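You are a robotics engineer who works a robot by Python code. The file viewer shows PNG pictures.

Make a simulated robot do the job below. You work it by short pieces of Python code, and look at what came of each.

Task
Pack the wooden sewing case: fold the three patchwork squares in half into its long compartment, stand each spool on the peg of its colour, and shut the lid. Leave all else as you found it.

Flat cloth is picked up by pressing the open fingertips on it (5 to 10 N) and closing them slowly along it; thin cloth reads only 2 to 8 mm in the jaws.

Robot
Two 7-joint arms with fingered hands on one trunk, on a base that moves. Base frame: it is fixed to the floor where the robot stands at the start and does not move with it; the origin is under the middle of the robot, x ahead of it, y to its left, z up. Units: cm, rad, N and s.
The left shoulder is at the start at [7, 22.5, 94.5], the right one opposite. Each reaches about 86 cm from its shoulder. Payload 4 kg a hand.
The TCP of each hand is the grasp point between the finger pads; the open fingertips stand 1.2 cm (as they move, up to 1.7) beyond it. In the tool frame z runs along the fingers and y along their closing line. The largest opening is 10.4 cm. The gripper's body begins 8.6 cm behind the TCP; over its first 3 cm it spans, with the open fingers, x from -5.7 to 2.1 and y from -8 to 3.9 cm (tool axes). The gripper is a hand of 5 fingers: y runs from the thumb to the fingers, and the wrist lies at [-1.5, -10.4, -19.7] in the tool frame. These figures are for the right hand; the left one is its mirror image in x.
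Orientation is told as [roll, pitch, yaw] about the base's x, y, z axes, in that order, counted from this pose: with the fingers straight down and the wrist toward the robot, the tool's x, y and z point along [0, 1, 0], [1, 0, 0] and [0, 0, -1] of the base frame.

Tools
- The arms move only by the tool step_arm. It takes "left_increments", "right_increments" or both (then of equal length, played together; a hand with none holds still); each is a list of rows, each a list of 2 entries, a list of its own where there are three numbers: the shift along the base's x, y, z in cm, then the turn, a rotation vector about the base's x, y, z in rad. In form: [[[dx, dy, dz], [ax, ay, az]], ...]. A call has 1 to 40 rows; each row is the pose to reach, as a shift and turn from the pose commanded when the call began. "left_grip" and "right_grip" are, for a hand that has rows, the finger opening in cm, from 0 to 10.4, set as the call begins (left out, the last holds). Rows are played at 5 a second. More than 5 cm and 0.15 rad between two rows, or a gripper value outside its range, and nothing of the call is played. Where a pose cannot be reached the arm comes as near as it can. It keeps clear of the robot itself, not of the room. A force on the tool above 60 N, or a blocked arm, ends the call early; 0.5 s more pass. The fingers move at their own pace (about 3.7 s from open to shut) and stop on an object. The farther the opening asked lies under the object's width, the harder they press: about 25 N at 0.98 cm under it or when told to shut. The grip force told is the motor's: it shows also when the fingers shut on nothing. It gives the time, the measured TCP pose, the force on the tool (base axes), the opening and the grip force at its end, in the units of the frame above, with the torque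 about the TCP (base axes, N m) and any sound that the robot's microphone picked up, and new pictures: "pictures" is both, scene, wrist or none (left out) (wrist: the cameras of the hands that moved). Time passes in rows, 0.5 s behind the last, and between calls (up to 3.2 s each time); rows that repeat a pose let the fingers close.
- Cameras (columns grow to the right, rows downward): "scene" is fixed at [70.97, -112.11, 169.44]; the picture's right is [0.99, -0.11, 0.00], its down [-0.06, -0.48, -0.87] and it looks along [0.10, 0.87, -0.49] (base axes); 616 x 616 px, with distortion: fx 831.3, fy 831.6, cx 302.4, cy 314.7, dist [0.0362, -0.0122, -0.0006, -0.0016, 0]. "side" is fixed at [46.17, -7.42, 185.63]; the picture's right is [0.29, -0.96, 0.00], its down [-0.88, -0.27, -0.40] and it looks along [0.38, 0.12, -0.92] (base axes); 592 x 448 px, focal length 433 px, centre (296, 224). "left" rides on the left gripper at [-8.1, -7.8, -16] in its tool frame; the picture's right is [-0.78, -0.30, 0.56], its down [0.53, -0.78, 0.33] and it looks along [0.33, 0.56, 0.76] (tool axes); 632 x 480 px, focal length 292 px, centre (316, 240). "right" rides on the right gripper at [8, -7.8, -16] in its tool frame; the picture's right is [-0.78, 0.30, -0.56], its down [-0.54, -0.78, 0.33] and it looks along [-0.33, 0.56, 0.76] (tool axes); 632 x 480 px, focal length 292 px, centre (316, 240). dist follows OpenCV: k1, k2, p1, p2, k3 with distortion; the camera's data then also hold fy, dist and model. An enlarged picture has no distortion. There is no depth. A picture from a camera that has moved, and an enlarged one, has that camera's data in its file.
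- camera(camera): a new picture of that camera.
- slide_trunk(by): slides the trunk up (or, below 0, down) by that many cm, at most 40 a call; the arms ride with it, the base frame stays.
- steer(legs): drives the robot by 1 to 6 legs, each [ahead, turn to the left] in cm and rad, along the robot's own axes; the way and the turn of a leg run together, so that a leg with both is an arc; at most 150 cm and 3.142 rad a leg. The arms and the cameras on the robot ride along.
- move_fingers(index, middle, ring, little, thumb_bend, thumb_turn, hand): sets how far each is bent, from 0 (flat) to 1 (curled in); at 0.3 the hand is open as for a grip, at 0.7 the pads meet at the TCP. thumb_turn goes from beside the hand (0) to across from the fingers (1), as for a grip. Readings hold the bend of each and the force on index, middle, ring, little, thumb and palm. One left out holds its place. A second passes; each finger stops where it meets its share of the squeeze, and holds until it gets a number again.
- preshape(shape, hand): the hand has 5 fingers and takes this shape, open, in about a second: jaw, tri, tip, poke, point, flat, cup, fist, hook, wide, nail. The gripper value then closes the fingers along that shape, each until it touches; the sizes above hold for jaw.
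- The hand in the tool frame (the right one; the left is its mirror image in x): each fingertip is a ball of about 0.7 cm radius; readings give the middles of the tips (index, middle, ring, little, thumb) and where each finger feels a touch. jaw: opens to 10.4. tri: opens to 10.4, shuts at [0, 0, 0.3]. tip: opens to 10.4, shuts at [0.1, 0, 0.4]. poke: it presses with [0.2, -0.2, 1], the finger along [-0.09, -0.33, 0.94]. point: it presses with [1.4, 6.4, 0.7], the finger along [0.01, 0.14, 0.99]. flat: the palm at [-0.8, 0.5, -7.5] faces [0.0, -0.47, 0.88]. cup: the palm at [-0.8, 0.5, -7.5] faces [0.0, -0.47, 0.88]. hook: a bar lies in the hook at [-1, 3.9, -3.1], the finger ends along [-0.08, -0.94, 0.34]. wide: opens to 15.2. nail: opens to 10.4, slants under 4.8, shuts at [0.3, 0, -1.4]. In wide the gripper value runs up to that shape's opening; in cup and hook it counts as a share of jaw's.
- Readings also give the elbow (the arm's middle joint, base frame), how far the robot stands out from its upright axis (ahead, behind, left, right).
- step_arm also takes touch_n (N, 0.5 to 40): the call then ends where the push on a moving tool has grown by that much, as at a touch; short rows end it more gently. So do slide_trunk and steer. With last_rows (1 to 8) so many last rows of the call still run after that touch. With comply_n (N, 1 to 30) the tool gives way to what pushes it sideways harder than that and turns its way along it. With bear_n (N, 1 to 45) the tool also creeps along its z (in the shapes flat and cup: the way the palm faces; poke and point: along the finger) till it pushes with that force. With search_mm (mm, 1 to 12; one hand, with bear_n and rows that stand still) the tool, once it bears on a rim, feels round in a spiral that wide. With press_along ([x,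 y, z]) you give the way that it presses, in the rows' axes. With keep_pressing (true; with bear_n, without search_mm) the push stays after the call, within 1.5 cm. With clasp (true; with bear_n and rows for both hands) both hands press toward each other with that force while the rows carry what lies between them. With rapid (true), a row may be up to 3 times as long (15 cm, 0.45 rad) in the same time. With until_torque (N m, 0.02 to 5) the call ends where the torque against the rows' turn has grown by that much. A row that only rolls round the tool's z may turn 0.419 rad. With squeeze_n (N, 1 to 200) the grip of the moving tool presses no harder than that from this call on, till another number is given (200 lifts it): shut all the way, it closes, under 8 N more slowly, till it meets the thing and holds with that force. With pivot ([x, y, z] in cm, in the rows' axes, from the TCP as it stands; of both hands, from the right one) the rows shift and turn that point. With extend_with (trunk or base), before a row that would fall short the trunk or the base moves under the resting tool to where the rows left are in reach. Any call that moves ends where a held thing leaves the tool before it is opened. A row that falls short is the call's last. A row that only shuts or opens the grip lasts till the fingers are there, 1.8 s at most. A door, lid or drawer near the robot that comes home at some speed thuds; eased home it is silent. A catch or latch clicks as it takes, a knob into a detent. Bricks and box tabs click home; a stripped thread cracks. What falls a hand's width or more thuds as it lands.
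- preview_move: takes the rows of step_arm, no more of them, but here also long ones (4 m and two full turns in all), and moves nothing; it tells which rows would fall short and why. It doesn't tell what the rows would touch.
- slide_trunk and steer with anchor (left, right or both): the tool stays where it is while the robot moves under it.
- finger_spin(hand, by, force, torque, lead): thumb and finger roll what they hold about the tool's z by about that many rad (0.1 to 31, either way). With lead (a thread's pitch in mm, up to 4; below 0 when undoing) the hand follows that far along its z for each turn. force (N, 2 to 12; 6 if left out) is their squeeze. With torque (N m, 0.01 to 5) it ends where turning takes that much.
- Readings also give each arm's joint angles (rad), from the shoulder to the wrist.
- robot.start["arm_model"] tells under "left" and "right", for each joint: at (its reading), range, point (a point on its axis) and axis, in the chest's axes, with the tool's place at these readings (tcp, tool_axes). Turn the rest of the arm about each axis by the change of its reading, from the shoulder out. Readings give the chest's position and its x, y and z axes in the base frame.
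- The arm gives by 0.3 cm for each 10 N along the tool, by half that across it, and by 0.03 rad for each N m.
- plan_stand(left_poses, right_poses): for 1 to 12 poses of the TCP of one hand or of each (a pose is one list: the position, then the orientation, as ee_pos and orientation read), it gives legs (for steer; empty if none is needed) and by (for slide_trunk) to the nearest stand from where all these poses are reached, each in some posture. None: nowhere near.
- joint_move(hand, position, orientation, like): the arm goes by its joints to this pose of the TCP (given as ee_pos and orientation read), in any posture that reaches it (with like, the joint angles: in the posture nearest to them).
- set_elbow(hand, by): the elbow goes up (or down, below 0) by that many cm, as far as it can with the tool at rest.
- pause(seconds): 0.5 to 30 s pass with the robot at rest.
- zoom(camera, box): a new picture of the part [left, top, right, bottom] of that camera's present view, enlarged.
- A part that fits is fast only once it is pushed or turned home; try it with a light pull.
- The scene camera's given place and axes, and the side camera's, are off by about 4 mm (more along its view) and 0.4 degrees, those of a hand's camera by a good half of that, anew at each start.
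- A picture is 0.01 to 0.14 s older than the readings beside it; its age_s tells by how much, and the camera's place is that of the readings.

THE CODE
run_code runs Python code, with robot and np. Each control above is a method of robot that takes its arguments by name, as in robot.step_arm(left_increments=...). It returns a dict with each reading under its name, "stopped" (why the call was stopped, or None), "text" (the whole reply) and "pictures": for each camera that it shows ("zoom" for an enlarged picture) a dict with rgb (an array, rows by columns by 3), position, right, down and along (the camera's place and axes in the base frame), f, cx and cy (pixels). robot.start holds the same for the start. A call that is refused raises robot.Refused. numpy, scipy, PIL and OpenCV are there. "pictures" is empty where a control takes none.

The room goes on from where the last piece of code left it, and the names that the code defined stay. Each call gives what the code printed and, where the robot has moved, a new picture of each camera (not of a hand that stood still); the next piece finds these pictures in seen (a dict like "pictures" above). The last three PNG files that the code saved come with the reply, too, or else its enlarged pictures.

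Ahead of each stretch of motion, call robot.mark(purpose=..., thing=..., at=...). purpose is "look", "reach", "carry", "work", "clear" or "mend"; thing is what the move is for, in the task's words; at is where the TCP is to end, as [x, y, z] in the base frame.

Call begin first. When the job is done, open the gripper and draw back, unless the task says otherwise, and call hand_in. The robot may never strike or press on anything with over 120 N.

Request:
begin()

```text
The code runs in /workdir/runs/start0.
time: 0.0
left_ee_pos: [52.42, 22.39, 111.08]
left_orientation: [0.0, 0.0, 0.0]
left_force: [0.0, 0.0, 0.0]
left_moment: [0.0, 0.0, 0.0]
left_grip_width: 10.36
left_gripper_force: 0.1
left_shape: jaw
left_bend: [0.3, 0.3, 0.3, 0.3, 0.3, 0.97]
left_finger forces: [0.0, 0.0, 0.0, 0.0, 0.0, 0.0]
left_fingertips: [[-0.69, 5.79, 0.23], [1.13, 5.87, 0.29], [2.81, 6.05, -0.05], [4.29, 5.69, -1.95], [-0.03, -5.89, 0.19]]
left_joint angles: [2.0, 0.639, -0.969, 1.459, 1.323, -2.011, 0.71]
left_elbow: [31.5, 40.9, 107.0]
right_ee_pos: [53.9, -28.65, 111.35]
right_orientation: [0.0, 0.0, 0.0]
right_force: [0.0, 0.0, 0.0]
right_moment: [0.0, 0.0, 0.0]
right_grip_width: 10.36
right_gripper_force: 0.1
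right_shape: jaw
right_bend: [0.3, 0.3, 0.3, 0.3, 0.3, 0.97]
right_finger forces: [0.0, 0.1, 0.0, 0.0, 0.0, 0.0]
right_fingertips: [[0.67, 5.76, 0.28], [-1.12, 5.93, 0.39], [-2.81, 5.87, 0.0], [-4.34, 5.69, -1.89], [0.02, -5.88, 0.15]]
right_joint angles: [1.963, 0.705, -0.901, 1.367, 1.253, -2.009, 0.524]
right_elbow: [30.7, -42.7, 105.7]
trunk travel left (down, up): [-44.0, 50.0]
robot x, y, heading: [-0.08, -0.15, 0.002]
stands out: [62.0, 27.0, 49.0, 51.0]
chest position: [0.02, 0.0, 94.53]
chest axes: [[1.0, 0.0, -0.0002], [0.0, 1.0, 0.0], [0.0002, 0.0, 1.0]]
at 0 s; pictures: scene, right, left, side
```

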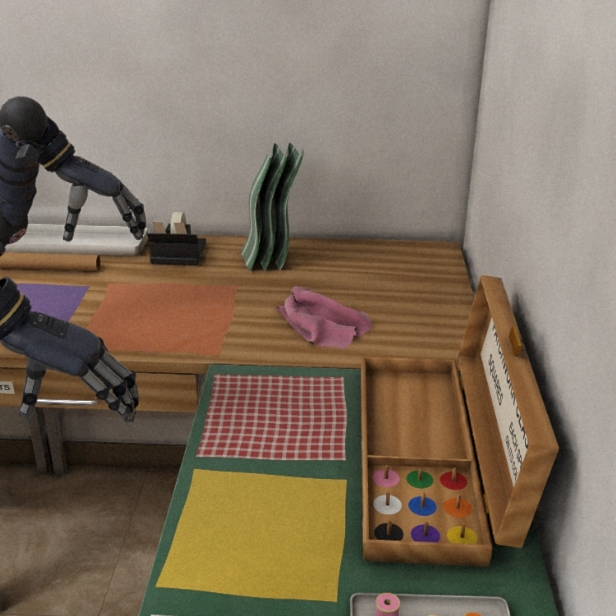

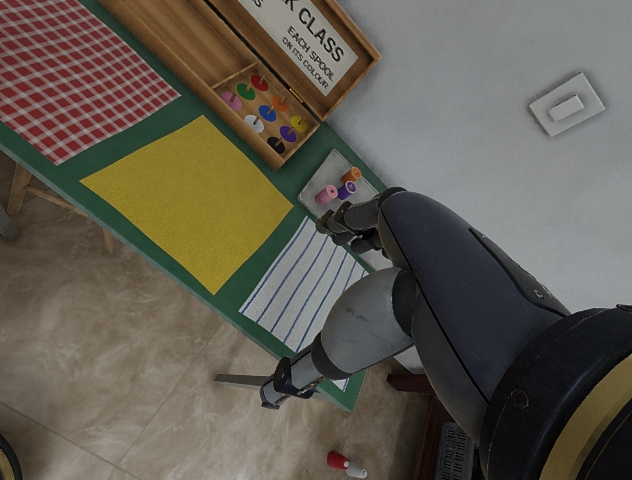

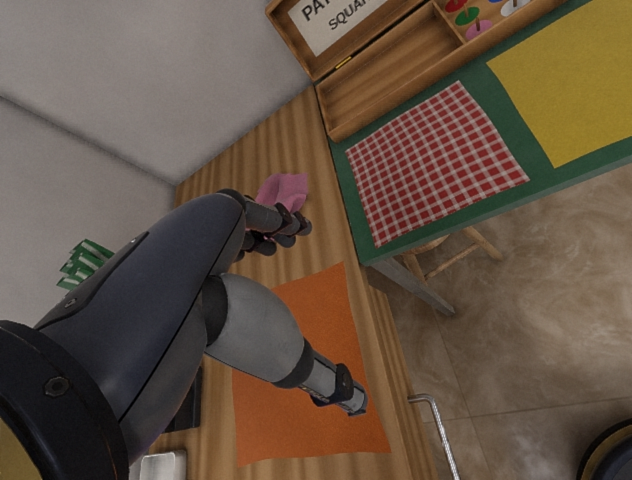

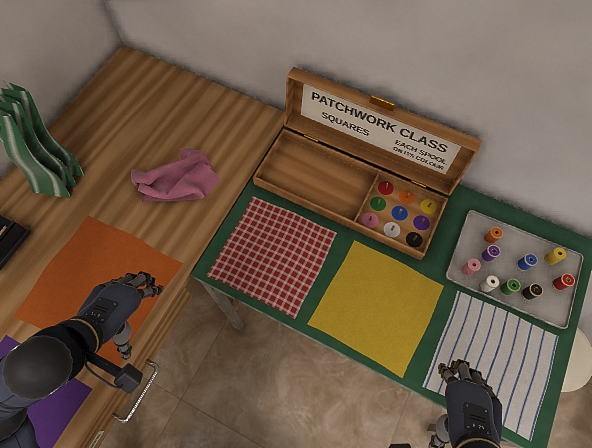

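```python
import numpy as np, cv2, json
from PIL import Image
print(robot.start.keys())
for k,v in robot.start['pictures'].items():
    print(k,{a:(b if a!='rgb' else b.shape) for a,b in v.items()})
print(robot.start['arm_model'])
z1=robot.zoom(camera='side',box=[240,60,490,270])
z2=robot.zoom(camera='side',box=[440,195,592,335])
z3=robot.zoom(camera='scene',box=[340,260,600,616])
for z in (z1,z2,z3):
    print({a:(b if a!='rgb' else b.shape) for a,b in z['pictures']['zoom'].items()})
```

```text
dict_keys(['stopped', 'text', 'time', 'left_ee_pos', 'left_orientation', 'left_force', 'left_moment', 'left_grip_width', 'left_gripper_force', 'left_shape', 'left_bend', 'left_finger forces', 'left_fingertips', 'left_joint angles', 'left_elbow', 'right_ee_pos', 'right_orientation', 'right_force', 'right_moment', 'right_grip_width', 'right_gripper_force', 'right_shape', 'right_bend', 'right_finger forces', 'right_fingertips', 'right_joint angles', 'right_elbow', 'trunk travel left (down, up)', 'robot x, y, heading', 'stands out', 'chest position', 'chest axes', 'pictures', 'arm_model'])
scene {'position': array([  70.97, -112.11,  169.44]), 'right': array([ 0.9935, -0.1139,  0.    ]), 'down': array([-0.0553, -0.4825, -0.8742]), 'along': array([ 0.0996,  0.8685, -0.4856]), 'f': 831.3, 'cx': 302.4, 'cy': 314.7, 'fy': 831.6, 'dist': array([ 0.0362, -0.0122, -0.0006, -0.0016,  0.    ]), 'model': 'radial', 'age_s': 0.047, 'rgb': (616, 616, 3)}
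right {'position': array([ 46.03, -20.64, 127.37]), 'right': array([ 0.2947, -0.7758,  0.558 ]), 'down': array([-0.776 , -0.535 , -0.3341]), 'along': array([ 0.5577, -0.3346, -0.7596]), 'f': 291.7, 'cx': 316.0, 'cy': 240.0, 'age_s': 0.035, 'rgb': (480, 632, 3)}
left {'position': array([ 44.75,  14.5 , 127.04]), 'right': array([-0.2953, -0.776 , -0.5574]), 'down': array([-0.7761,  0.5351, -0.3337]), 'along': array([ 0.5572,  0.3341, -0.7602]), 'f': 291.7, 'cx': 316.0, 'cy': 240.0, 'age_s': 0.018, 'rgb': (480, 632, 3)}
side {'position': array([ 46.17,  -7.42, 185.63]), 'right': array([ 0.2927, -0.9562,  0.    ]), 'down': array([-0.8771, -0.2685, -0.3984]), 'along': array([ 0.3809,  0.1166, -0.9172]), 'f': 432.7, 'cx': 296.0, 'cy': 224.0, 'age_s': 0.034, 'rgb': (448, 592, 3)}
{'left': {'at': [2.00015, 0.63931, -0.96936, 1.45875, 1.32366, -2.00992, 0.71122], 'range': [[-1.15192, 2.96706], [-0.40143, 2.56563], [-2.56563, 2.56563], [0.03491, 2.51327], [-2.86234, 2.86234], [-2.00713, 2.00713], [-3.00197, 3.00197]], 'point': [[6.98, 15.5, 0.01], [6.98, 22.5, 0.01], [14.21, 28.41, 3.32], [31.48, 40.87, 12.47], [35.78, 36.34, 20.44], [41.94, 23.89, 36.29], [45.25, 23.89, 31.9]], 'axis': [[0.0, -1.0, 0.0], [-0.4164, 0.0, 0.9092], [-0.7297, -0.5966, -0.3342], [0.6503, -0.4541, -0.609], [-0.2919, 0.5908, -0.7522], [-0.521, -0.7577, -0.3929], [-0.6018, -0.0003, 0.7986]], 'slides': [False, False, False, False, False, False, False], 'tcp': [52.38, 22.39, 16.57], 'tool_axes': [[-0.0003, 1.0, 0.0001], [1.0, 0.0003, 0.0], [0.0, 0.0001, -1.0]]}, 'right': {'at': [1.96315, 0.70511, -0.90111, 1.36712, 1.2528, -2.0094, 0.52377], 'range': [[-1.15192, 2.96706], [-0.40143, 2.56563], [-2.56563, 2.56563], [0.03491, 2.51327], [-2.86234, 2.86234], [-2.00713, 2.00713], [-3.00197, 3.00197]], 'point': [[6.98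, -15.5, 0.01], [6.98, -22.5, 0.01], [13.95, -28.92, 2.89], [30.66, -42.69, 11.16], [35.61, -39.71, 19.46], [43.4, -30.14, 36.56], [46.72, -30.14, 32.17]], 'axis': [[0.0, -1.0, 0.0], [0.3826, 0.0, -0.9239], [0.7036, -0.6481, 0.2914], [-0.6717, -0.4727, 0.5704], [0.3695, 0.4536, 0.811], [0.3999, -0.8654, 0.3019], [0.6026, 0.0, -0.7981]], 'slides': [False, False, False, False, False, False, False], 'tcp': [53.86, -28.65, 16.84], 'tool_axes': [[-0.0008, 1.0, -0.0006], [1.0, 0.0008, 0.0009], [0.0009, -0.0006, -1.0]]}}
{'position': array([ 46.17,  -7.42, 185.63]), 'right': array([ 0.2927, -0.9562,  0.    ]), 'down': array([-0.8771, -0.2685, -0.3984]), 'along': array([ 0.3809,  0.1166, -0.9172]), 'f': 923.1, 'cx': 148.8, 'cy': 349.9, 'age_s': 0.034, 'rgb': (448, 592, 3)}
{'position': array([ 46.17,  -7.42, 185.63]), 'right': array([ 0.2927, -0.9562,  0.    ]), 'down': array([-0.8771, -0.2685, -0.3984]), 'along': array([ 0.3809,  0.1166, -0.9172]), 'f': 1384.7, 'cx': -355.2, 'cy': 92.8, 'age_s': 0.034, 'rgb': (448, 592, 3)}
{'position': array([  70.97, -112.11,  169.44]), 'right': array([ 0.9935, -0.1139,  0.    ]), 'down': array([-0.0553, -0.4825, -0.8742]), 'along': array([ 0.0996,  0.8685, -0.4856]), 'f': 1443.5, 'cx': 69.5, 'cy': 94.8, 'age_s': 0.047, 'rgb': (616, 616, 3)}
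at 0 s; pictures: 002_zoom.png, 003_zoom.png, 004_zoom.png
```

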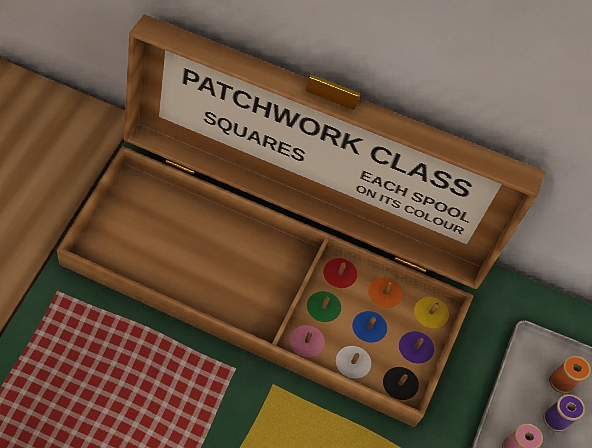

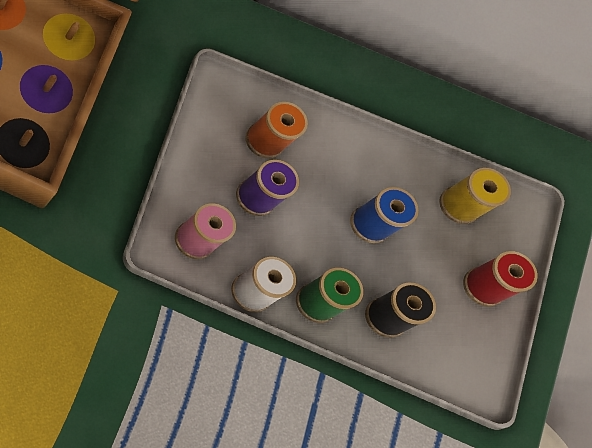

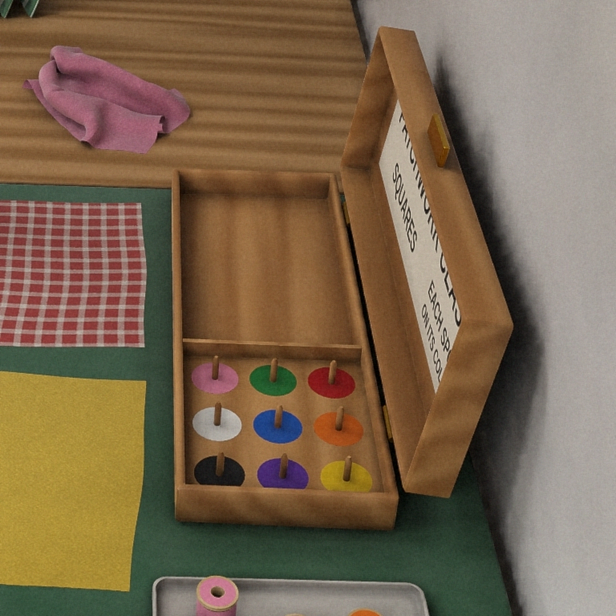

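```python
def ray(c,u,v):
    fy=c.get('fy',c['f'])
    x=(u-c['cx'])/c['f']; y=(v-c['cy'])/fy
    if 'dist' in c and c['dist'] is not None:
        K=np.array([[c['f'],0,c['cx']],[0,fy,c['cy']],[0,0,1.]])
        x,y=cv2.undistortPoints(np.array([[[u,v]]],float),K,np.array(c['dist'],float))[0,0]
    d=np.array(c['along'])+x*np.array(c['right'])+y*np.array(c['down'])
    return np.array(c['position'],float),d/np.linalg.norm(d)
def onz(c,u,v,z):
    o,d=ray(c,u,v); return o+d*(z-o[2])/d[2]
def tri(*obs):
    A=np.zeros((3,3));b=np.zeros(3);R=[]
    for c,u,v in obs:
        o,d=ray(c,u,v);M=np.eye(3)-np.outer(d,d);A+=M;b+=M@o;R.append((o,M))
    p=np.linalg.solve(A,b)
    return p,[round(float(np.linalg.norm(M@(p-o))),2) for o,M in R]
def proj(c,p):
    q=np.array(p,float)-c['position']
    x=q@c['right']/(q@c['along']);y=q@c['down']/(q@c['along'])
    if 'dist' in c and c['dist'] is not None:
        k1,k2,p1,p2,k3=c['dist'];r2=x*x+y*y;s=1+k1*r2+k2*r2*r2+k3*r2**3
        x,y=x*s+2*p1*x*y+p2*(r2+2*x*x),y*s+p1*(r2+2*y*y)+2*p2*x*y
    return np.array([c['cx']+c['f']*x,c['cy']+c.get('fy',c['f'])*y])
def Z(cam,box):
    return robot.zoom(camera=cam,box=box)['pictures']['zoom']
def save(c,name,s=1):
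    im=Image.fromarray(c['rgb'] if isinstance(c,dict) else c)
    if s!=1: im=im.resize((int(im.width*s),int(im.height*s)),Image.LANCZOS)
    im.save(name)
np.set_printoptions(precision=2,suppress=True)
S0=robot.start['pictures']
zs_peg=Z('side',[350,168,455,262])
zc_peg=Z('scene',[355,440,505,580])
zr_peg=Z('right',[205,55,325,175])
```

```text
at 0 s; pictures: 005_zoom.png, 006_zoom.png, 007_zoom.png
```

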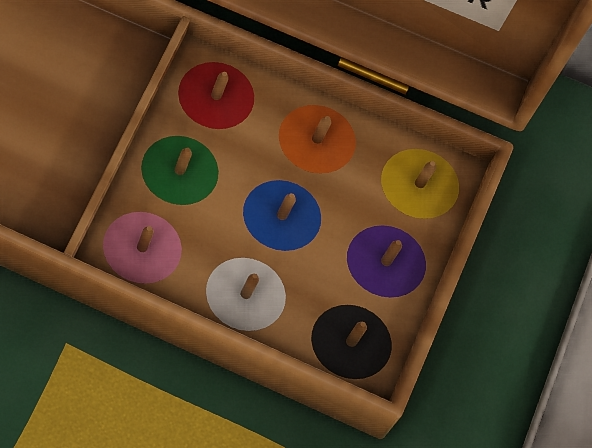

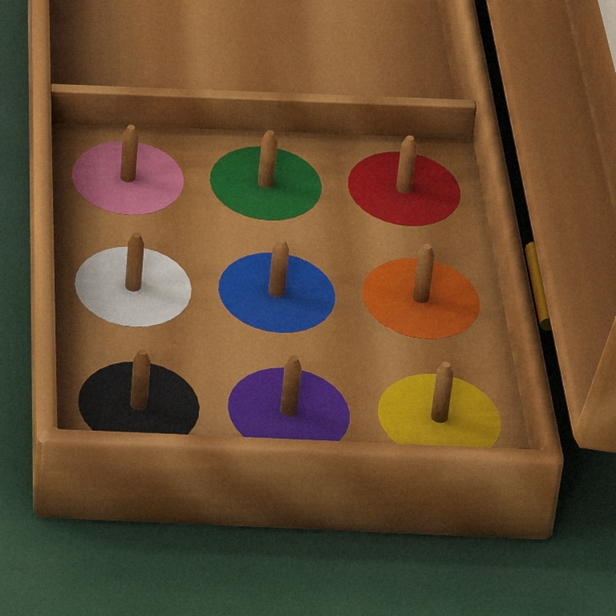

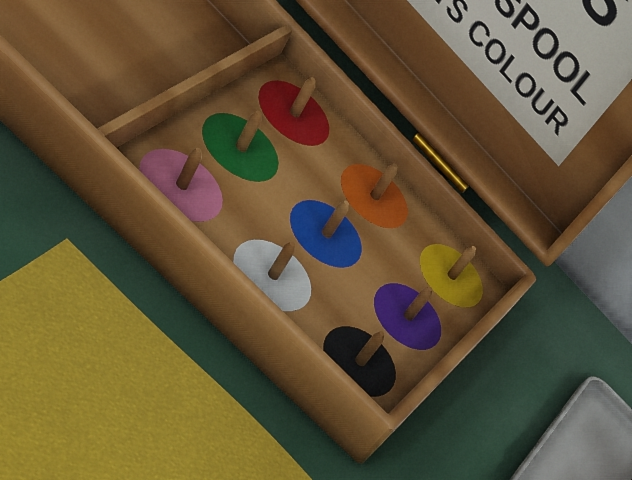

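```python
names=['red','orange','yellow','green','blue','purple','pink','white','black']
ps=dict(red=(216,95),orange=(317,139),yellow=(420,183),green=(180,170),blue=(282,215),purple=(386,261),pink=(142,247),white=(246,294),black=(351,341))
pc=dict(red=(404,188),orange=(421,297),yellow=(439,416),green=(266,183),blue=(277,292),purple=(289,410),pink=(128,177),white=(133,286),black=(139,404))
pr=dict(red=(294,112),orange=(374,195),yellow=(451,275),green=(240,147),blue=(326,233),purple=(407,316),pink=(181,185),white=(272,275),black=(360,361))
ts=dict(red=(223,73),orange=(326,117),yellow=(431,163),green=(187,149),blue=(291,195),purple=(397,241),pink=(148,227),white=(254,275),black=(361,323))
tc=dict(red=(409,137),orange=(427,245),yellow=(445,363),green=(270,131),blue=(281,242),purple=(293,357),pink=(131,126),white=(136,234),black=(142,352))
tr=dict(red=(312,77),orange=(393,164),yellow=(472,247),green=(259,111),blue=(345,201),purple=(429,289),pink=(198,149),white=(291,243),black=(381,332))
for n in names:
    print(n,*tri((zs_peg,*ps[n]),(zc_peg,*pc[n]),(zr_peg,*pr[n])),' tip',*tri((zs_peg,*ts[n]),(zc_peg,*tc[n]),(zr_peg,*tr[n])))
print('yellow far-left corner',tri((zs_peg,66,344),(zr_peg,67,239),(S0['scene'],347,479)))
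print('case near-right top',tri((zs_peg,400,414),(zr_peg,391,428),(zc_peg,36,440)))
print('case near-right bottom',tri((zs_peg,384,438),(zr_peg,365,463),(zc_peg,34,516)))
print('case far-right top',tri((zs_peg,513,146),(zr_peg,535,278),(zc_peg,562,455)))
print('divider near',tri((zs_peg,69,253),(zr_peg,103,131),(zc_peg,52,89)))
print('divider far',tri((zs_peg,185,18),(zr_peg,287,30),(zc_peg,474,103)))
za=Z('side',[195,175,365,325]);zb=Z('side',[295,230,465,385]);zc=Z('side',[410,275,592,448])
```

```text
red [105.9  -14.03  82.98] [0.27, 0.36, 0.38]  tip [105.92 -13.96  85.42] [0.26, 0.33, 0.36]
orange [104.86 -19.98  82.96] [0.3, 0.36, 0.39]  tip [104.92 -19.89  85.35] [0.3, 0.35, 0.4]
yellow [103.84 -25.93  82.93] [0.32, 0.34, 0.39]  tip [103.86 -25.86  85.33] [0.31, 0.34, 0.38]
green [100.71 -13.13  82.96] [0.27, 0.37, 0.4]  tip [100.72 -13.11  85.49] [0.23, 0.35, 0.36]
blue [ 99.69 -19.08  82.95] [0.28, 0.35, 0.37]  tip [ 99.73 -19.03  85.33] [0.28, 0.29, 0.35]
purple [ 98.67 -25.01  82.9 ] [0.31, 0.35, 0.38]  tip [ 98.68 -24.98  85.33] [0.28, 0.34, 0.39]
pink [ 95.52 -12.22  82.99] [0.23, 0.37, 0.38]  tip [ 95.56 -12.16  85.44] [0.21, 0.35, 0.37]
white [ 94.49 -18.17  82.96] [0.28, 0.35, 0.38]  tip [ 94.51 -18.11  85.39] [0.26, 0.33, 0.36]
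black [ 93.48 -24.11  82.93] [0.27, 0.33, 0.35]  tip [ 93.52 -24.05  85.34] [0.25, 0.29, 0.32]
yellow far-left corner (array([89.64, -9.71, 81.17]), [0.2, 0.39, 0.45])
case near-right top (array([ 89.32, -27.02,  84.58]), [0.31, 0.36, 0.22])
case near-right bottom (array([ 89.3 , -27.18,  81.24]), [0.21, 0.25, 0.22])
case far-right top (array([106.69, -30.05,  84.61]), [0.38, 0.48, 0.5])
divider near (array([93.24, -8.53, 84.6 ]), [0.19, 0.32, 0.3])
divider far (array([109.33, -11.23,  84.4 ]), [0.26, 0.47, 0.44])
at 0 s; pictures: 008_zoom.png, 009_zoom.png, 010_zoom.png
```

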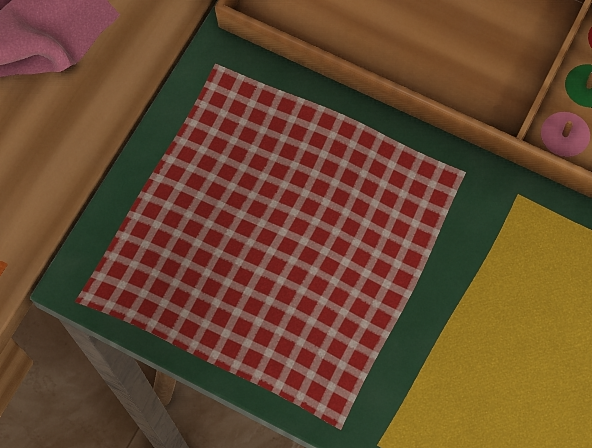

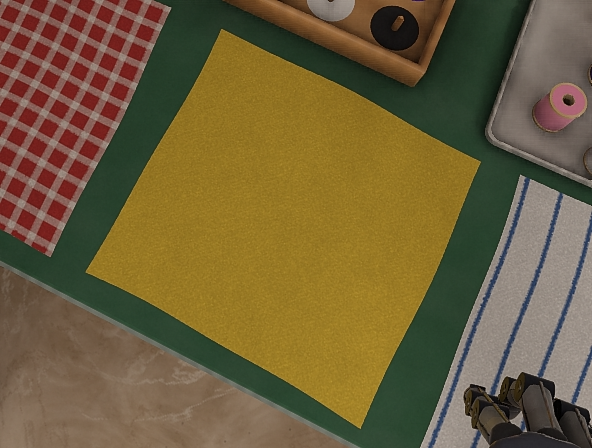

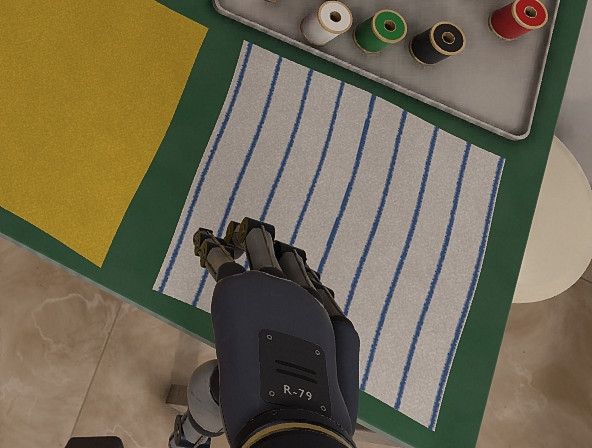

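```python
zs_case=z1['pictures']['zoom'];zs_tray=z2['pictures']['zoom'];zc_case=z3['pictures']['zoom']
sc=S0['scene'];R0=S0['right'];L0=S0['left']
print('check FL',tri((za,216,64),(sc,345,377),(L0,346,152)))
print('check FR',tri((za,466,172),(sc,346,460),(L0,459,81),(R0,180,96)))
print('check NR',tri((za,342,430),(sc,197,457),(L0,529,180),(R0,56,165)))
print('check NL',tri((za,76,302),(sc,214,375),(L0,377,247)))
print('yel FL',tri((zb,222,29),(sc,347,479),(R0,203,115),(L0,486,63)))
print('yel FR',tri((zb,481,162),(sc,338,600),(R0,293,205)))
print('yel NR',tri((zb,360,429),(sc,158,587),(R0,215,294)))
print('yel NL',tri((zb,86,271),(sc,195,470),(R0,79,182),(L0,555,168)))
print('str FL',tri((zc,244,41),(R0,306,216)))
print('str NL',tri((zc,152,289),(R0,239,312)))
for z in (81,81.5):
  print(z,[onz(zc,*p,z) for p in [(244,41),(505,158),(434,431),(152,289)]])
  print(z,[onz(zb,*p,z) for p in [(222,29),(481,162),(360,429),(86,271)]])
  print(z,[onz(za,*p,z) for p in [(216,64),(466,172),(342,430),(76,302)]])
print('table corner',tri((za,31,298),(sc,208,366),(L0,364,264)))
print('case NL top',tri((zs_case,57,250),(zc_case,173,170),(L0,331,136)))
print('case FL top',tri((zs_case,122,146),(zc_case,335,174)))
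print('lid top front L (inner edge)',tri((zs_case,130,32),(zc_case,381,28)))
print('lid top L (outer edge)',tri((zs_case,144,15),(zc_case,413,31)))
print('lid top R (inner edge)',tri((zs_case,537,195),(zc_case,463,319)))
print('lid top R (outer edge)',tri((zs_case,544,172),(zc_case,512,324),(R0,381,56)))
print('lid bottom R',tri((zs_case,478,289),(zc_case,404,488),(zr_peg,550,263)))
zl=Z('side',[355,80,415,125]);zl2=Z('scene',[490,310,545,365]);zl3=Z('scene',[440,260,616,570])
```

```text
check FL (array([94.18, 20.07, 80.85]), [0.65, 0.45, 0.52])
check FR (array([90.53, -4.46, 80.51]), [0.6, 0.52, 0.46, 0.37])
check NR (array([65.94, -0.62, 80.52]), [0.63, 0.39, 0.59, 0.23])
check NL (array([69.38, 23.61, 81.27]), [0.48, 0.06, 0.44])
yel FL (array([89.91, -9.38, 80.64]), [0.56, 0.53, 0.35, 0.54])
yel FR (array([ 84.47, -33.69,  81.05]), [0.48, 0.43, 0.41])
yel NR (array([ 60.3 , -28.32,  81.01]), [0.4, 0.35, 0.14])
yel NL (array([65.6 , -3.86, 80.4 ]), [0.47, 0.42, 0.33, 0.5])
str FL (array([ 84.36, -37.48,  80.29]), [0.28, 0.28])
str NL (array([ 59.6 , -33.11,  80.78]), [0.14, 0.14])
81 [array([ 84.09, -37.56,  81.  ]), array([ 80.15, -62.05,  81.  ]), array([ 55.45, -57.75,  81.  ]), array([ 59.56, -33.2 ,  81.  ])]
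81 [array([89.72, -9.93, 81.  ]), array([ 84.32, -34.16,  81.  ]), array([ 59.97, -28.53,  81.  ]), array([65.5 , -4.35, 81.  ])]
81 [array([94.01, 19.36, 81.  ]), array([90.41, -5.06, 81.  ]), array([65.74, -1.28, 81.  ]), array([69.43, 23.19, 81.  ])]
81.5 [array([ 83.91, -37.42,  81.5 ]), array([ 79.98, -61.79,  81.5 ]), array([ 55.4 , -57.51,  81.5 ]), array([ 59.5 , -33.08,  81.5 ])]
81.5 [array([89.52, -9.92, 81.5 ]), array([ 84.14, -34.03,  81.5 ]), array([ 59.9 , -28.43,  81.5 ]), array([65.41, -4.36, 81.5 ])]
81.5 [array([93.79, 19.23, 81.5 ]), array([90.2 , -5.07, 81.5 ]), array([65.65, -1.31, 81.5 ]), array([69.32, 23.05, 81.5 ])]
table corner (array([68.33, 27.32, 80.98]), [0.5, 0.13, 0.41])
case NL top (array([97.68, 20.92, 84.35]), [0.5, 0.42, 0.54])
case FL top (array([114.86,  17.26,  85.27]), [0.15, 0.15])
lid top front L (inner edge) (array([117.98,  16.8 , 103.1 ]), [0.14, 0.14])
lid top L (outer edge) (array([121.13,  16.08, 102.89]), [0.19, 0.19])
lid top R (inner edge) (array([109.5 , -30.77, 103.09]), [0.1, 0.1])
lid top R (outer edge) (array([113.25, -31.04, 102.13]), [0.32, 0.37, 0.4])
lid bottom R (array([107.1 , -30.23,  85.67]), [0.37, 0.34, 0.41])
at 0 s; pictures: 011_zoom.png, 012_zoom.png, 013_zoom.png
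```

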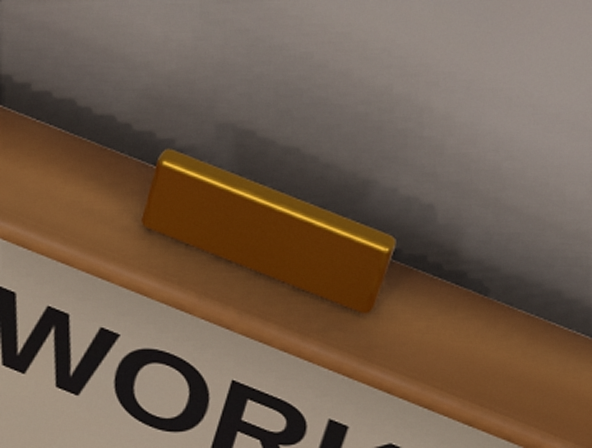

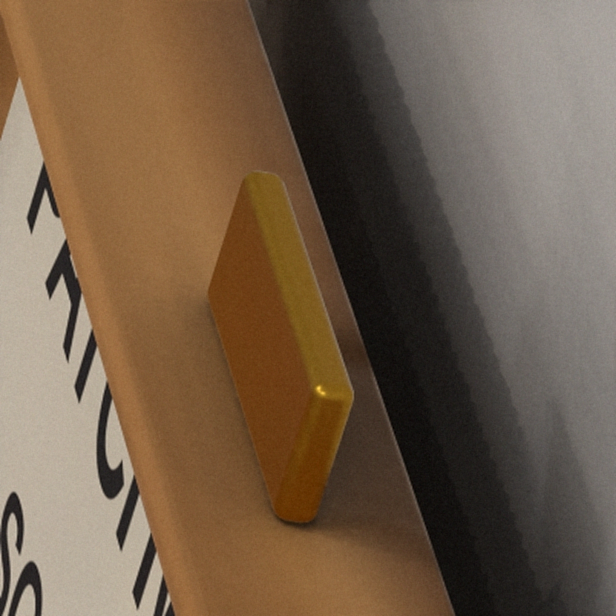

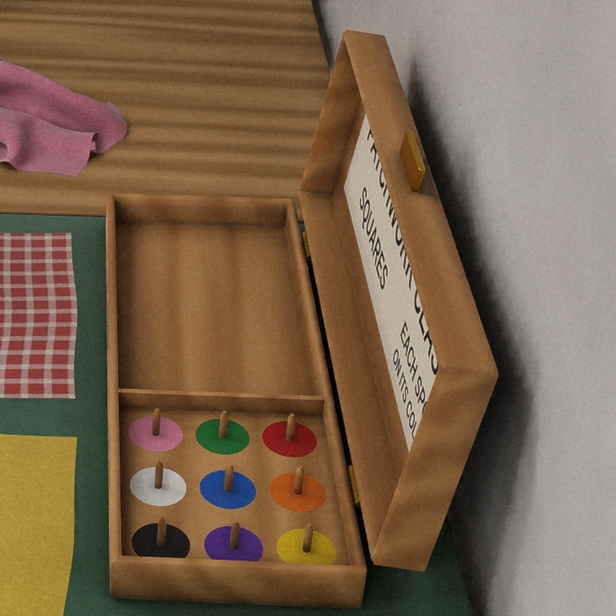

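```python
f1=Z('left',[330,180,632,480]);f2=Z('right',[0,130,440,480]);f3=Z('scene',[0,330,286,616])
```

```text
at 0 s; pictures: 014_zoom.png, 015_zoom.png, 016_zoom.png
```

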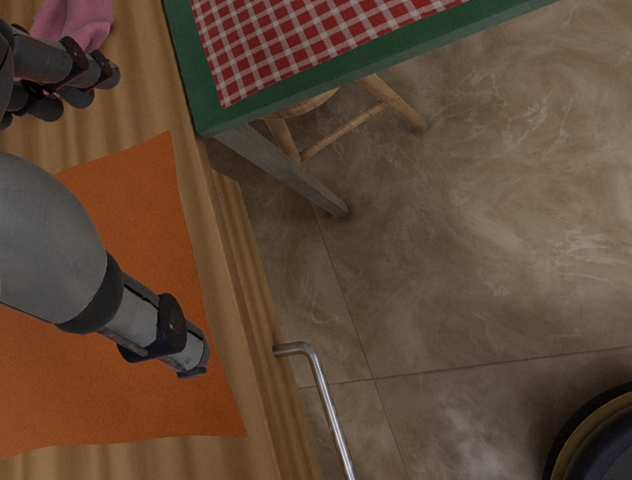

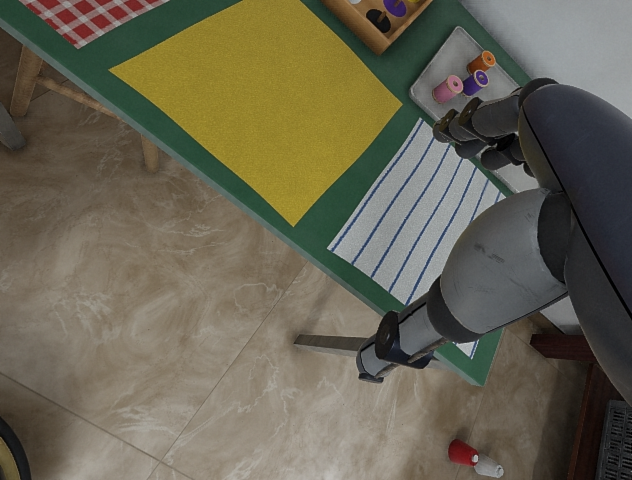

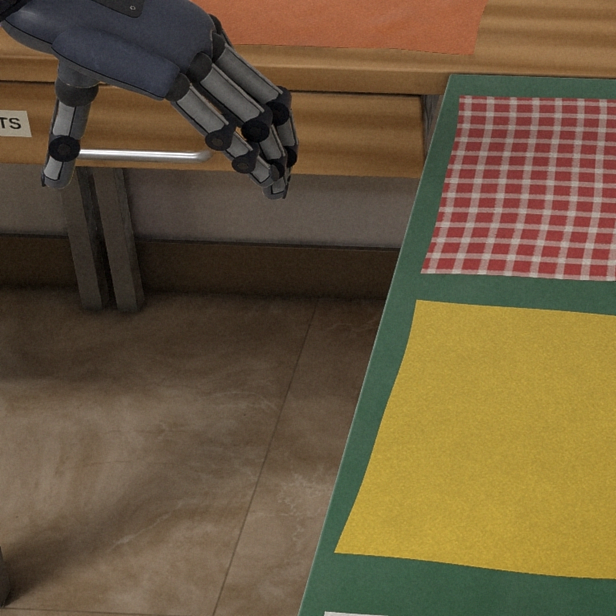

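```python
TH=np.arctan2(-(6*0+ (105.9-95.52)*0+ (14.03-12.22)),(105.9-95.52)); print(np.degrees(TH))
U=np.array([np.cos(TH),np.sin(TH),0]);V=np.array([-np.sin(TH),np.cos(TH),0]);ZZ=np.array([0,0,1.])
def uv(p): p=np.array(p,float); return np.array([p@U,p@V,p[2]])
def xy(u,v,z): return u*U+v*V+z*ZZ
print('left leg',uv(onz(f1,345,212,0)),'stool leg',uv(onz(f1,424,127,0)),uv(onz(f2,153,168,0)),uv(onz(f2,17,115,0)))
print('right leg',uv(onz(f2,296,342,0)))
print('base edge',[onz(f1,*p,8) for p in [(632,382),(580,410),(545,470)]],[onz(f1,*p,0) for p in [(632,382),(580,410),(545,470)]])
print('handle',tri((f1,308,347),(S0['side'],155,368)), uv(tri((f1,308,347),(S0['side'],155,368))[0]))
print('table near edge',[uv(onz(f2,*p,81)) for p in [(0,8),(250,225),(484,385)]])
print('table right',[uv(onz(zc,*p,81)) for p in [(588,8),(515,300)]])
print('desk edge',[uv(onz(S0['side'],*p,81)) for p in [(190,278),(100,390)]])
# spools
zsp=Z('right',[295,145,385,220]);zsp2=Z('side',[452,218,545,305]);zsp3=Z('side',[492,235,585,310])
```

```text
-9.891429088487689
left leg [65.17 38.19  0.  ] stool leg [78.91 14.3   0.  ] [79.65 13.61  0.  ] [70.9 42.8 -0. ]
right leg [ 64.97 -47.3    0.  ]
base edge [array([26.67,  0.95,  8.  ]), array([25.11,  9.82,  8.  ]), array([19.08, 19.72,  8.  ])] [array([25.46,  0.04,  0.  ]), array([23.79,  9.5 , -0.  ]), array([17.35, 20.07,  0.  ])]
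handle (array([45.73, 30.28, 69.37]), [0.31, 0.31]) [39.85 37.69 69.37]
table near edge [array([63.36, 16.45, 81.  ]), array([ 61.3 , -13.67,  81.  ]), array([ 62.89, -49.67,  81.  ])]
table right [array([107.45, -51.14,  81.  ]), array([ 77.86, -51.01,  81.  ])]
desk edge [array([62.15, 38.16, 81.  ]), array([30.76, 42.17, 81.  ])]
at 0 s; pictures: 017_zoom.png, 018_zoom.png, 019_zoom.png
```

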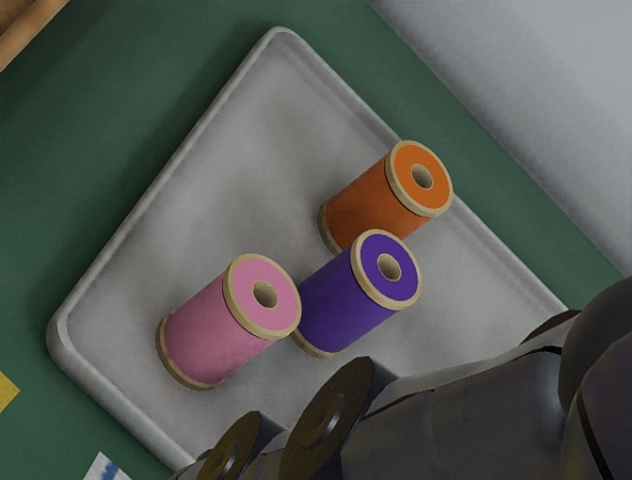

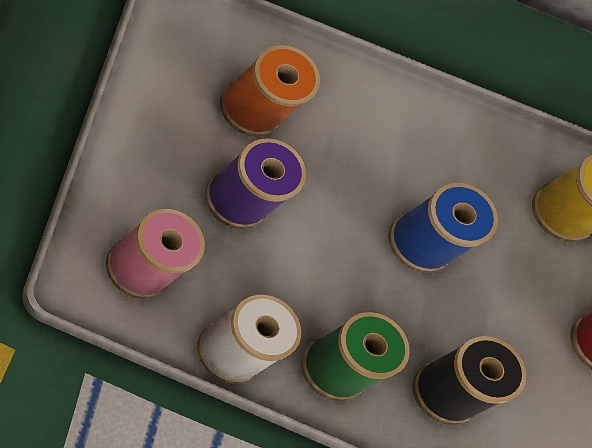

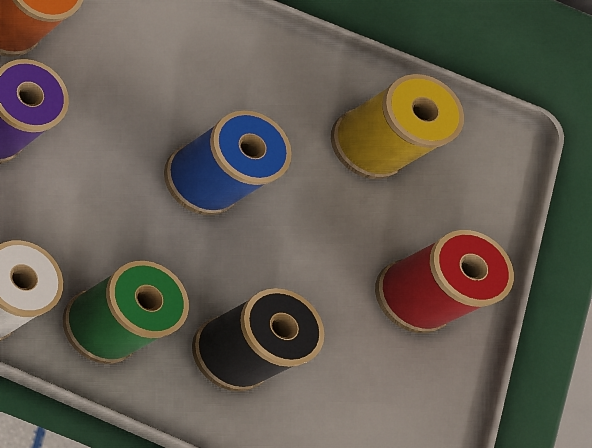

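```python
from scipy.optimize import least_squares
from scipy.spatial.transform import Rotation as Rot
def cname(c):
    for k,v in S0.items():
        if np.allclose(v['position'],c['position'],atol=0.05): return k
OBS={}
for n in names:
    OBS['pb_'+n]=[(zs_peg,*ps[n]),(zc_peg,*pc[n]),(zr_peg,*pr[n])]
    OBS['pt_'+n]=[(zs_peg,*ts[n]),(zc_peg,*tc[n]),(zr_peg,*tr[n])]
OBS.update(
 c_cFL=[(za,216,64),(sc,345,377),(L0,346,152)],
 c_cFR=[(za,466,172),(sc,346,460),(L0,459,81),(R0,180,96)],
 c_cNR=[(za,342,430),(f3,421,272),(L0,529,180),(f2,77,48)],
 c_cNL=[(za,76,302),(f3,459,96),(f1,222,108)],
 c_yFL=[(zs_peg,66,344),(zr_peg,67,239),(zc_case,146,381),(L0,486,63)],
 c_yFR=[(zb,481,162),(zc_case,130,591),(f2,402,104)],
 c_yNR=[(zb,360,429),(f3,334,552),(f2,294,226)],
 c_yNL=[(zb,86,271),(f3,416,300),(f2,108,70),(L0,555,168)],
 c_sFL=[(zsp2,86,374),(zsp,101,452)],
 c_sNL=[(zc,152,289),(f2,327,249),(f3,325,612)],
 s_orange=[(zsp2,287.5,74.5),(zsp,422,176)],
 s_purple=[(zsp2,272.5,168.5),(zsp,389,267)],
 s_pink=[(zsp2,171.5,240),(zsp,265,294),(zc_case,218,592)],
 k_NRt=[(zs_peg,400,414),(zr_peg,391,428),(zc_peg,36,440)],
 k_FRt=[(zs_peg,513,146),(zr_peg,535,278),(zc_peg,562,455)],
 k_NLt=[(zs_case,57,250),(zc_case,173,170),(L0,331,136)],
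 k_FLt=[(zs_case,122,146),(zc_case,335,174)],
 k_divN=[(zs_peg,69,253),(zr_peg,103,131),(zc_peg,52,89)],
 k_divF=[(zs_peg,185,18),(zr_peg,287,30),(zc_peg,474,103)],
 l_TLi=[(zs_case,130,32),(zl3,346,32)],l_TLo=[(zs_case,144,15),(zl3,384,36)],
 l_TRi=[(zs_case,537,195),(zl3,437,369)],l_TRo=[(zs_case,544,172),(zl3,496,375),(R0,381,56)],
 l_BR=[(zs_case,478,289),(zl3,373,560),(zr_peg,550,263)],
 h_TL=[(zl,161,160),(zl2,246,177)],h_TR=[(zl,391,250),(zl2,318,392)],
 h_BL=[(zl,143,226),(zl2,208,296)],h_BR=[(zl,371,313),(zl2,277,516)],
 g_L=[(zs_peg,339,62),(zc_peg,531,243),(zr_peg,416,136)],g_R=[(zs_peg,408,91),(zc_peg,545,326),(zr_peg,466,190)],
)
keys=list(OBS);cams=['scene','side','left','right']
def adj(c,dp,dr):
    c=dict(c);R=Rot.from_rotvec(dr).as_matrix()
    c['position']=np.array(c['position'])+dp
    for k in('right','down','along'): c[k]=R@np.array(c[k])
    return c
P0=np.array([tri(*OBS[k])[0] for k in keys])
CN={id(o[0]):cname(o[0]) for k in keys for o in OBS[k]}
def res(x):
    cp=x[:24].reshape(4,6);P=x[24:].reshape(-1,3);r=[]
    cache={}
    for k,p in zip(keys,P):
        for c,u,v in OBS[k]:
            if id(c) not in cache:
                i=cams.index(CN[id(c)]);cache[id(c)]=adj(c,cp[i,:3],cp[i,3:])
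            w=1.0 if k[0] in 'pcs' else 3
            r+=list((proj(cache[id(c)],p)-[u,v])/(w*(1.0+c['f']/3000)))
    for i,(sp,sr) in enumerate([(.3,.005),(.3,.005),(.15,.003),(.15,.003)]):
        r+=list(cp[i,:3]/sp)+list(cp[i,3:]/sr)
    for pre,s in(('pb_',.02),('pt_',.03),('c_',.08),('s_',.02)):
        zz=np.array([p[2] for k,p in zip(keys,P) if k.startswith(pre)]);r+=list((zz-zz.mean())/s)
    return np.array(r)
sol=least_squares(res,np.r_[np.zeros(24),P0.ravel()],loss='soft_l1',max_nfev=40)
CP=sol.x[:24].reshape(4,6);PT=dict(zip(keys,sol.x[24:].reshape(-1,3)))
print(np.round(CP[:,:3],2),np.round(np.degrees(CP[:,3:]),2),np.sqrt(np.mean(sol.fun**2)))
d=PT['pb_red']+PT['pb_orange']+PT['pb_yellow']-PT['pb_pink']-PT['pb_white']-PT['pb_black'];print(np.degrees(np.arctan2(d[1],d[0])))
d=PT['k_NLt']-PT['k_NRt'];print(np.degrees(np.arctan2(-d[0],d[1])))
for k in keys: print(k,PT[k],uv(PT[k]))
```

```text
[[-0.1  -0.13  0.11]
 [ 0.11  0.09 -0.06]
 [-0.05 -0.09 -0.02]
 [ 0.05  0.1   0.01]] [[-0.32 -0.03 -0.19]
 [ 0.26 -0.05  0.18]
 [-0.15  0.04  0.04]
 [ 0.11 -0.01 -0.  ]] 0.3040141667501471
-9.866876474950853
-9.981053399505306
pb_red [106.74 -13.61  81.92] [107.49   4.93  81.92]
pt_red [106.76 -13.54  84.41] [107.49   5.    84.41]
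pb_orange [105.68 -19.63  81.92] [107.48  -1.18  81.92]
pt_orange [105.7  -19.56  84.41] [107.48  -1.11  84.41]
pb_yellow [104.62 -25.66  81.92] [107.47  -7.31  81.92]
pt_yellow [104.6  -25.6   84.41] [107.45  -7.25  84.41]
pb_green [101.49 -12.71  81.92] [102.17   4.92  81.92]
pt_green [101.54 -12.67  84.42] [102.2    4.96  84.42]
pb_blue [100.45 -18.73  81.92] [102.17  -1.2   81.92]
pt_blue [100.45 -18.68  84.4 ] [102.16  -1.15  84.4 ]
pb_purple [ 99.38 -24.74  81.92] [102.15  -7.3   81.92]
pt_purple [ 99.37 -24.71  84.41] [102.14  -7.28  84.41]
pb_pink [ 96.26 -11.78  81.92] [96.85  4.93 81.92]
pt_pink [ 96.29 -11.74  84.41] [96.87  4.97 84.41]
pb_white [ 95.19 -17.81  81.92] [96.83 -1.19 81.92]
pt_white [ 95.2  -17.76  84.41] [96.84 -1.14 84.41]
pb_black [ 94.16 -23.84  81.92] [96.85 -7.31 81.92]
pt_black [ 94.16 -23.78  84.41] [96.85 -7.25 84.41]
c_cFL [94.68 20.39 79.97] [89.77 36.35 79.97]
c_cFR [90.97 -4.32 79.97] [90.36 11.37 79.97]
c_cNR [66.13 -0.44 79.99] [65.22 10.93 79.99]
c_cNL [69.82 24.22 80.  ] [64.62 35.85 80.  ]
c_yFL [90.3  -9.26 79.98] [90.55  6.39 79.98]
c_yFR [ 84.97 -33.65  79.97] [ 89.49 -18.55  79.97]
c_yNR [ 60.41 -28.09  80.  ] [ 64.34 -17.3   80.  ]
c_yNL [65.77 -3.69 79.99] [65.43  7.66 79.99]
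c_sFL [ 84.77 -37.13  79.99] [ 89.88 -22.02  79.99]
c_sNL [ 59.97 -32.83  79.97] [ 64.72 -22.04  79.97]
s_orange [100.9  -42.9   84.72] [106.77 -24.93  84.72]
s_purple [ 95.74 -42.81  84.72] [101.67 -25.72  84.72]
s_pink [ 90.72 -38.66  84.72] [ 96.01 -22.5   84.72]
k_NRt [ 89.91 -26.78  83.61] [ 93.18 -10.94  83.61]
k_FRt [107.47 -29.81  83.68] [111.   -10.91  83.68]
k_NLt [98.39 21.38 83.43] [93.25 37.96 83.43]
k_FLt [116.04  18.46  83.51] [111.14  38.12  83.51]
k_divN [93.96 -8.05 83.55] [93.95  8.21 83.55]
k_divF [110.19 -10.79  83.38] [110.41   8.3   83.38]
l_TLi [119.08  17.87 101.75] [114.24  38.07 101.75]
l_TLo [122.41  17.19 101.44] [117.63  37.96 101.44]
l_TRi [110.14 -30.41 101.88] [113.73 -11.03 101.88]
l_TRo [113.96 -30.88 101.36] [117.57 -10.84 101.36]
l_BR [107.89 -29.99  84.73] [111.44 -11.01  84.73]
h_TL [116.96  -3.71 103.92] [115.86  16.43 103.92]
h_TR [115.92  -9.53 103.97] [115.84  10.53 103.97]
h_BL [116.64  -3.66 101.93] [115.54  16.43 101.93]
h_BR [115.61  -9.51 102.01] [115.53  10.49 102.01]
g_L [109.6  -19.64  84.09] [111.34  -0.52  84.09]
g_R [108.92 -23.68  83.95] [111.37  -4.62  83.95]
at 0 s; pictures: none, as the robot has not moved
```

```python
TH=np.radians(-9.9);U=np.array([np.cos(TH),np.sin(TH),0]);V=np.array([-np.sin(TH),np.cos(TH),0])
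def fix(c):
    n=cname(c)
    if n in('scene','side'):
        i=cams.index(n);return adj(c,CP[i,:3],CP[i,3:])
    return c
sp={'orange':(zsp2,287.5,74.5),'purple':(zsp2,272.5,168.5),'pink':(zsp2,171.5,240),'white':(zsp2,267.5,327),'green':(zsp2,375.5,344.5),'black':(zsp2,491.5,369),'blue':(zsp2,464.5,213.5),'yellow':(zsp3,424.5,109),'red':(zsp3,474,266.5)}
SP={n:onz(fix(c),u,v,84.72) for n,(c,u,v) in sp.items()}
for n in SP: print(n,uv(SP[n]))
print('dia',np.linalg.norm(onz(fix(zsp2),255,72,84.72)-onz(fix(zsp2),319.5,78,84.72)))
print('tray',[uv(onz(fix(zs_tray),*p,81)) for p in [(200,47),(567,190),(513,430),(121,265)]])
CL={'check':[onz(fix(za),*p,80) for p in [(216,64),(466,172),(342,430),(76,302)]],
    'yellow':[onz(fix(zb),*p,80) for p in [(222,29),(481,162),(360,429),(86,271)]],
    'stripe':[onz(fix(zc),*p,80) for p in [(244,41),(505,158),(434,431),(152,289)]]}
for k in CL: print(k,[uv(p) for p in CL[k]],uv(np.mean(CL[k],0)))
AM=robot.start['arm_model']
def fk(h,q):
    m=AM[h];R=np.eye(3);t=np.zeros(3);pts=[];axs=[]
    for i in range(7):
        a=np.array(m['axis'][i]);a=a/np.linalg.norm(a);p=np.array(m['point'][i])
        pts.append(R@p+t);axs.append(R@a)
        Ri=Rot.from_rotvec(a*(q[i]-m['at'][i])).as_matrix()
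        t=R@(p-Ri@p)+t;R=R@Ri
    return R@np.array(m['tcp'])+t,R@np.array(m['tool_axes']).T,np.array(pts),np.array(axs)
RD=np.array([[0,1,0],[1,0,0],[0,0,-1.]]).T
def ori(r,p,y): return Rot.from_euler('xyz',[r,p,y]).as_matrix()@RD
def tori(yaw=0,pitch=0,roll=0):
    # degrees, table axes. pitch>0: fingers point forward; roll about u
    return Rot.from_euler('z',TH+np.radians(yaw)).as_matrix()@Rot.from_euler('y',-np.radians(pitch)).as_matrix()@Rot.from_euler('x',np.radians(roll)).as_matrix()@RD
def rpy(R): return Rot.from_matrix(R@RD.T).as_euler('xyz')
# plan_stand tests
def pose(u,v,z,**k): return [list(map(float,xy(u,v,z))),list(map(float,rpy(tori(**k))))]
def flat(p): return p[0]+p[1]
def ps_(L,R):
    try: r=robot.plan_stand(left_poses=[flat(p) for p in L],right_poses=[flat(p) for p in R])
    except robot.Refused as e: print('ref',e); return
    print(r['text'] if r else r)
ps_([pose(77.4,33,81.2,yaw=-15),pose(108,32.4,83.5,yaw=-15,pitch=15)],[pose(77.6,14,81.2,yaw=15),pose(108,13.4,83.5,yaw=15,pitch=15)])
ps_([pose(77.4,33,81.2,yaw=-15),pose(108,32.4,83.5,yaw=-15,pitch=15),pose(77.4,-25,81.2,yaw=-15)],[pose(77.6,14,81.2,yaw=15),pose(108,13.4,83.5,yaw=15,pitch=15),pose(77.4,-44,81.2,yaw=15)])
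```

```text
orange [106.75 -24.92  84.72]
purple [101.66 -25.7   84.72]
pink [ 95.99 -22.5   84.72]
white [ 93.92 -27.79  84.72]
green [ 95.38 -32.49  84.72]
black [ 96.67 -37.58  84.72]
blue [103.59 -34.49  84.72]
yellow [108.4  -40.37  84.72]
red [102.58 -43.74  84.72]
dia 3.103299967003227
tray [array([112.06, -17.46,  81.  ]), array([113.16, -47.44,  81.  ]), array([ 92.25, -48.  ,  81.  ]), array([ 91.13, -17.87,  81.  ])]
check [array([89.71, 36.33, 80.  ]), array([90.39, 11.39, 80.  ]), array([65.21, 10.79, 80.  ]), array([64.58, 35.8 , 80.  ])] [77.47 23.58 80.  ]
yellow [array([90.57,  6.42, 80.  ]), array([ 89.43, -18.58,  80.  ]), array([ 64.27, -17.29,  80.  ]), array([65.51,  7.7 , 80.  ])] [77.44 -5.44 80.  ]
stripe [array([ 89.79, -22.  ,  80.  ]), array([ 90.15, -46.94,  80.  ]), array([ 64.91, -47.04,  80.  ]), array([ 64.68, -22.  ,  80.  ])] [ 77.38 -34.49  80.  ]
legs: [[45.0, 0.0]]
by: -10.0
legs: [[0.0, -0.166], [45.62, 0.0], [0.0, -0.096]]
by: -10.0
at 0 s; pictures: scene, side
```

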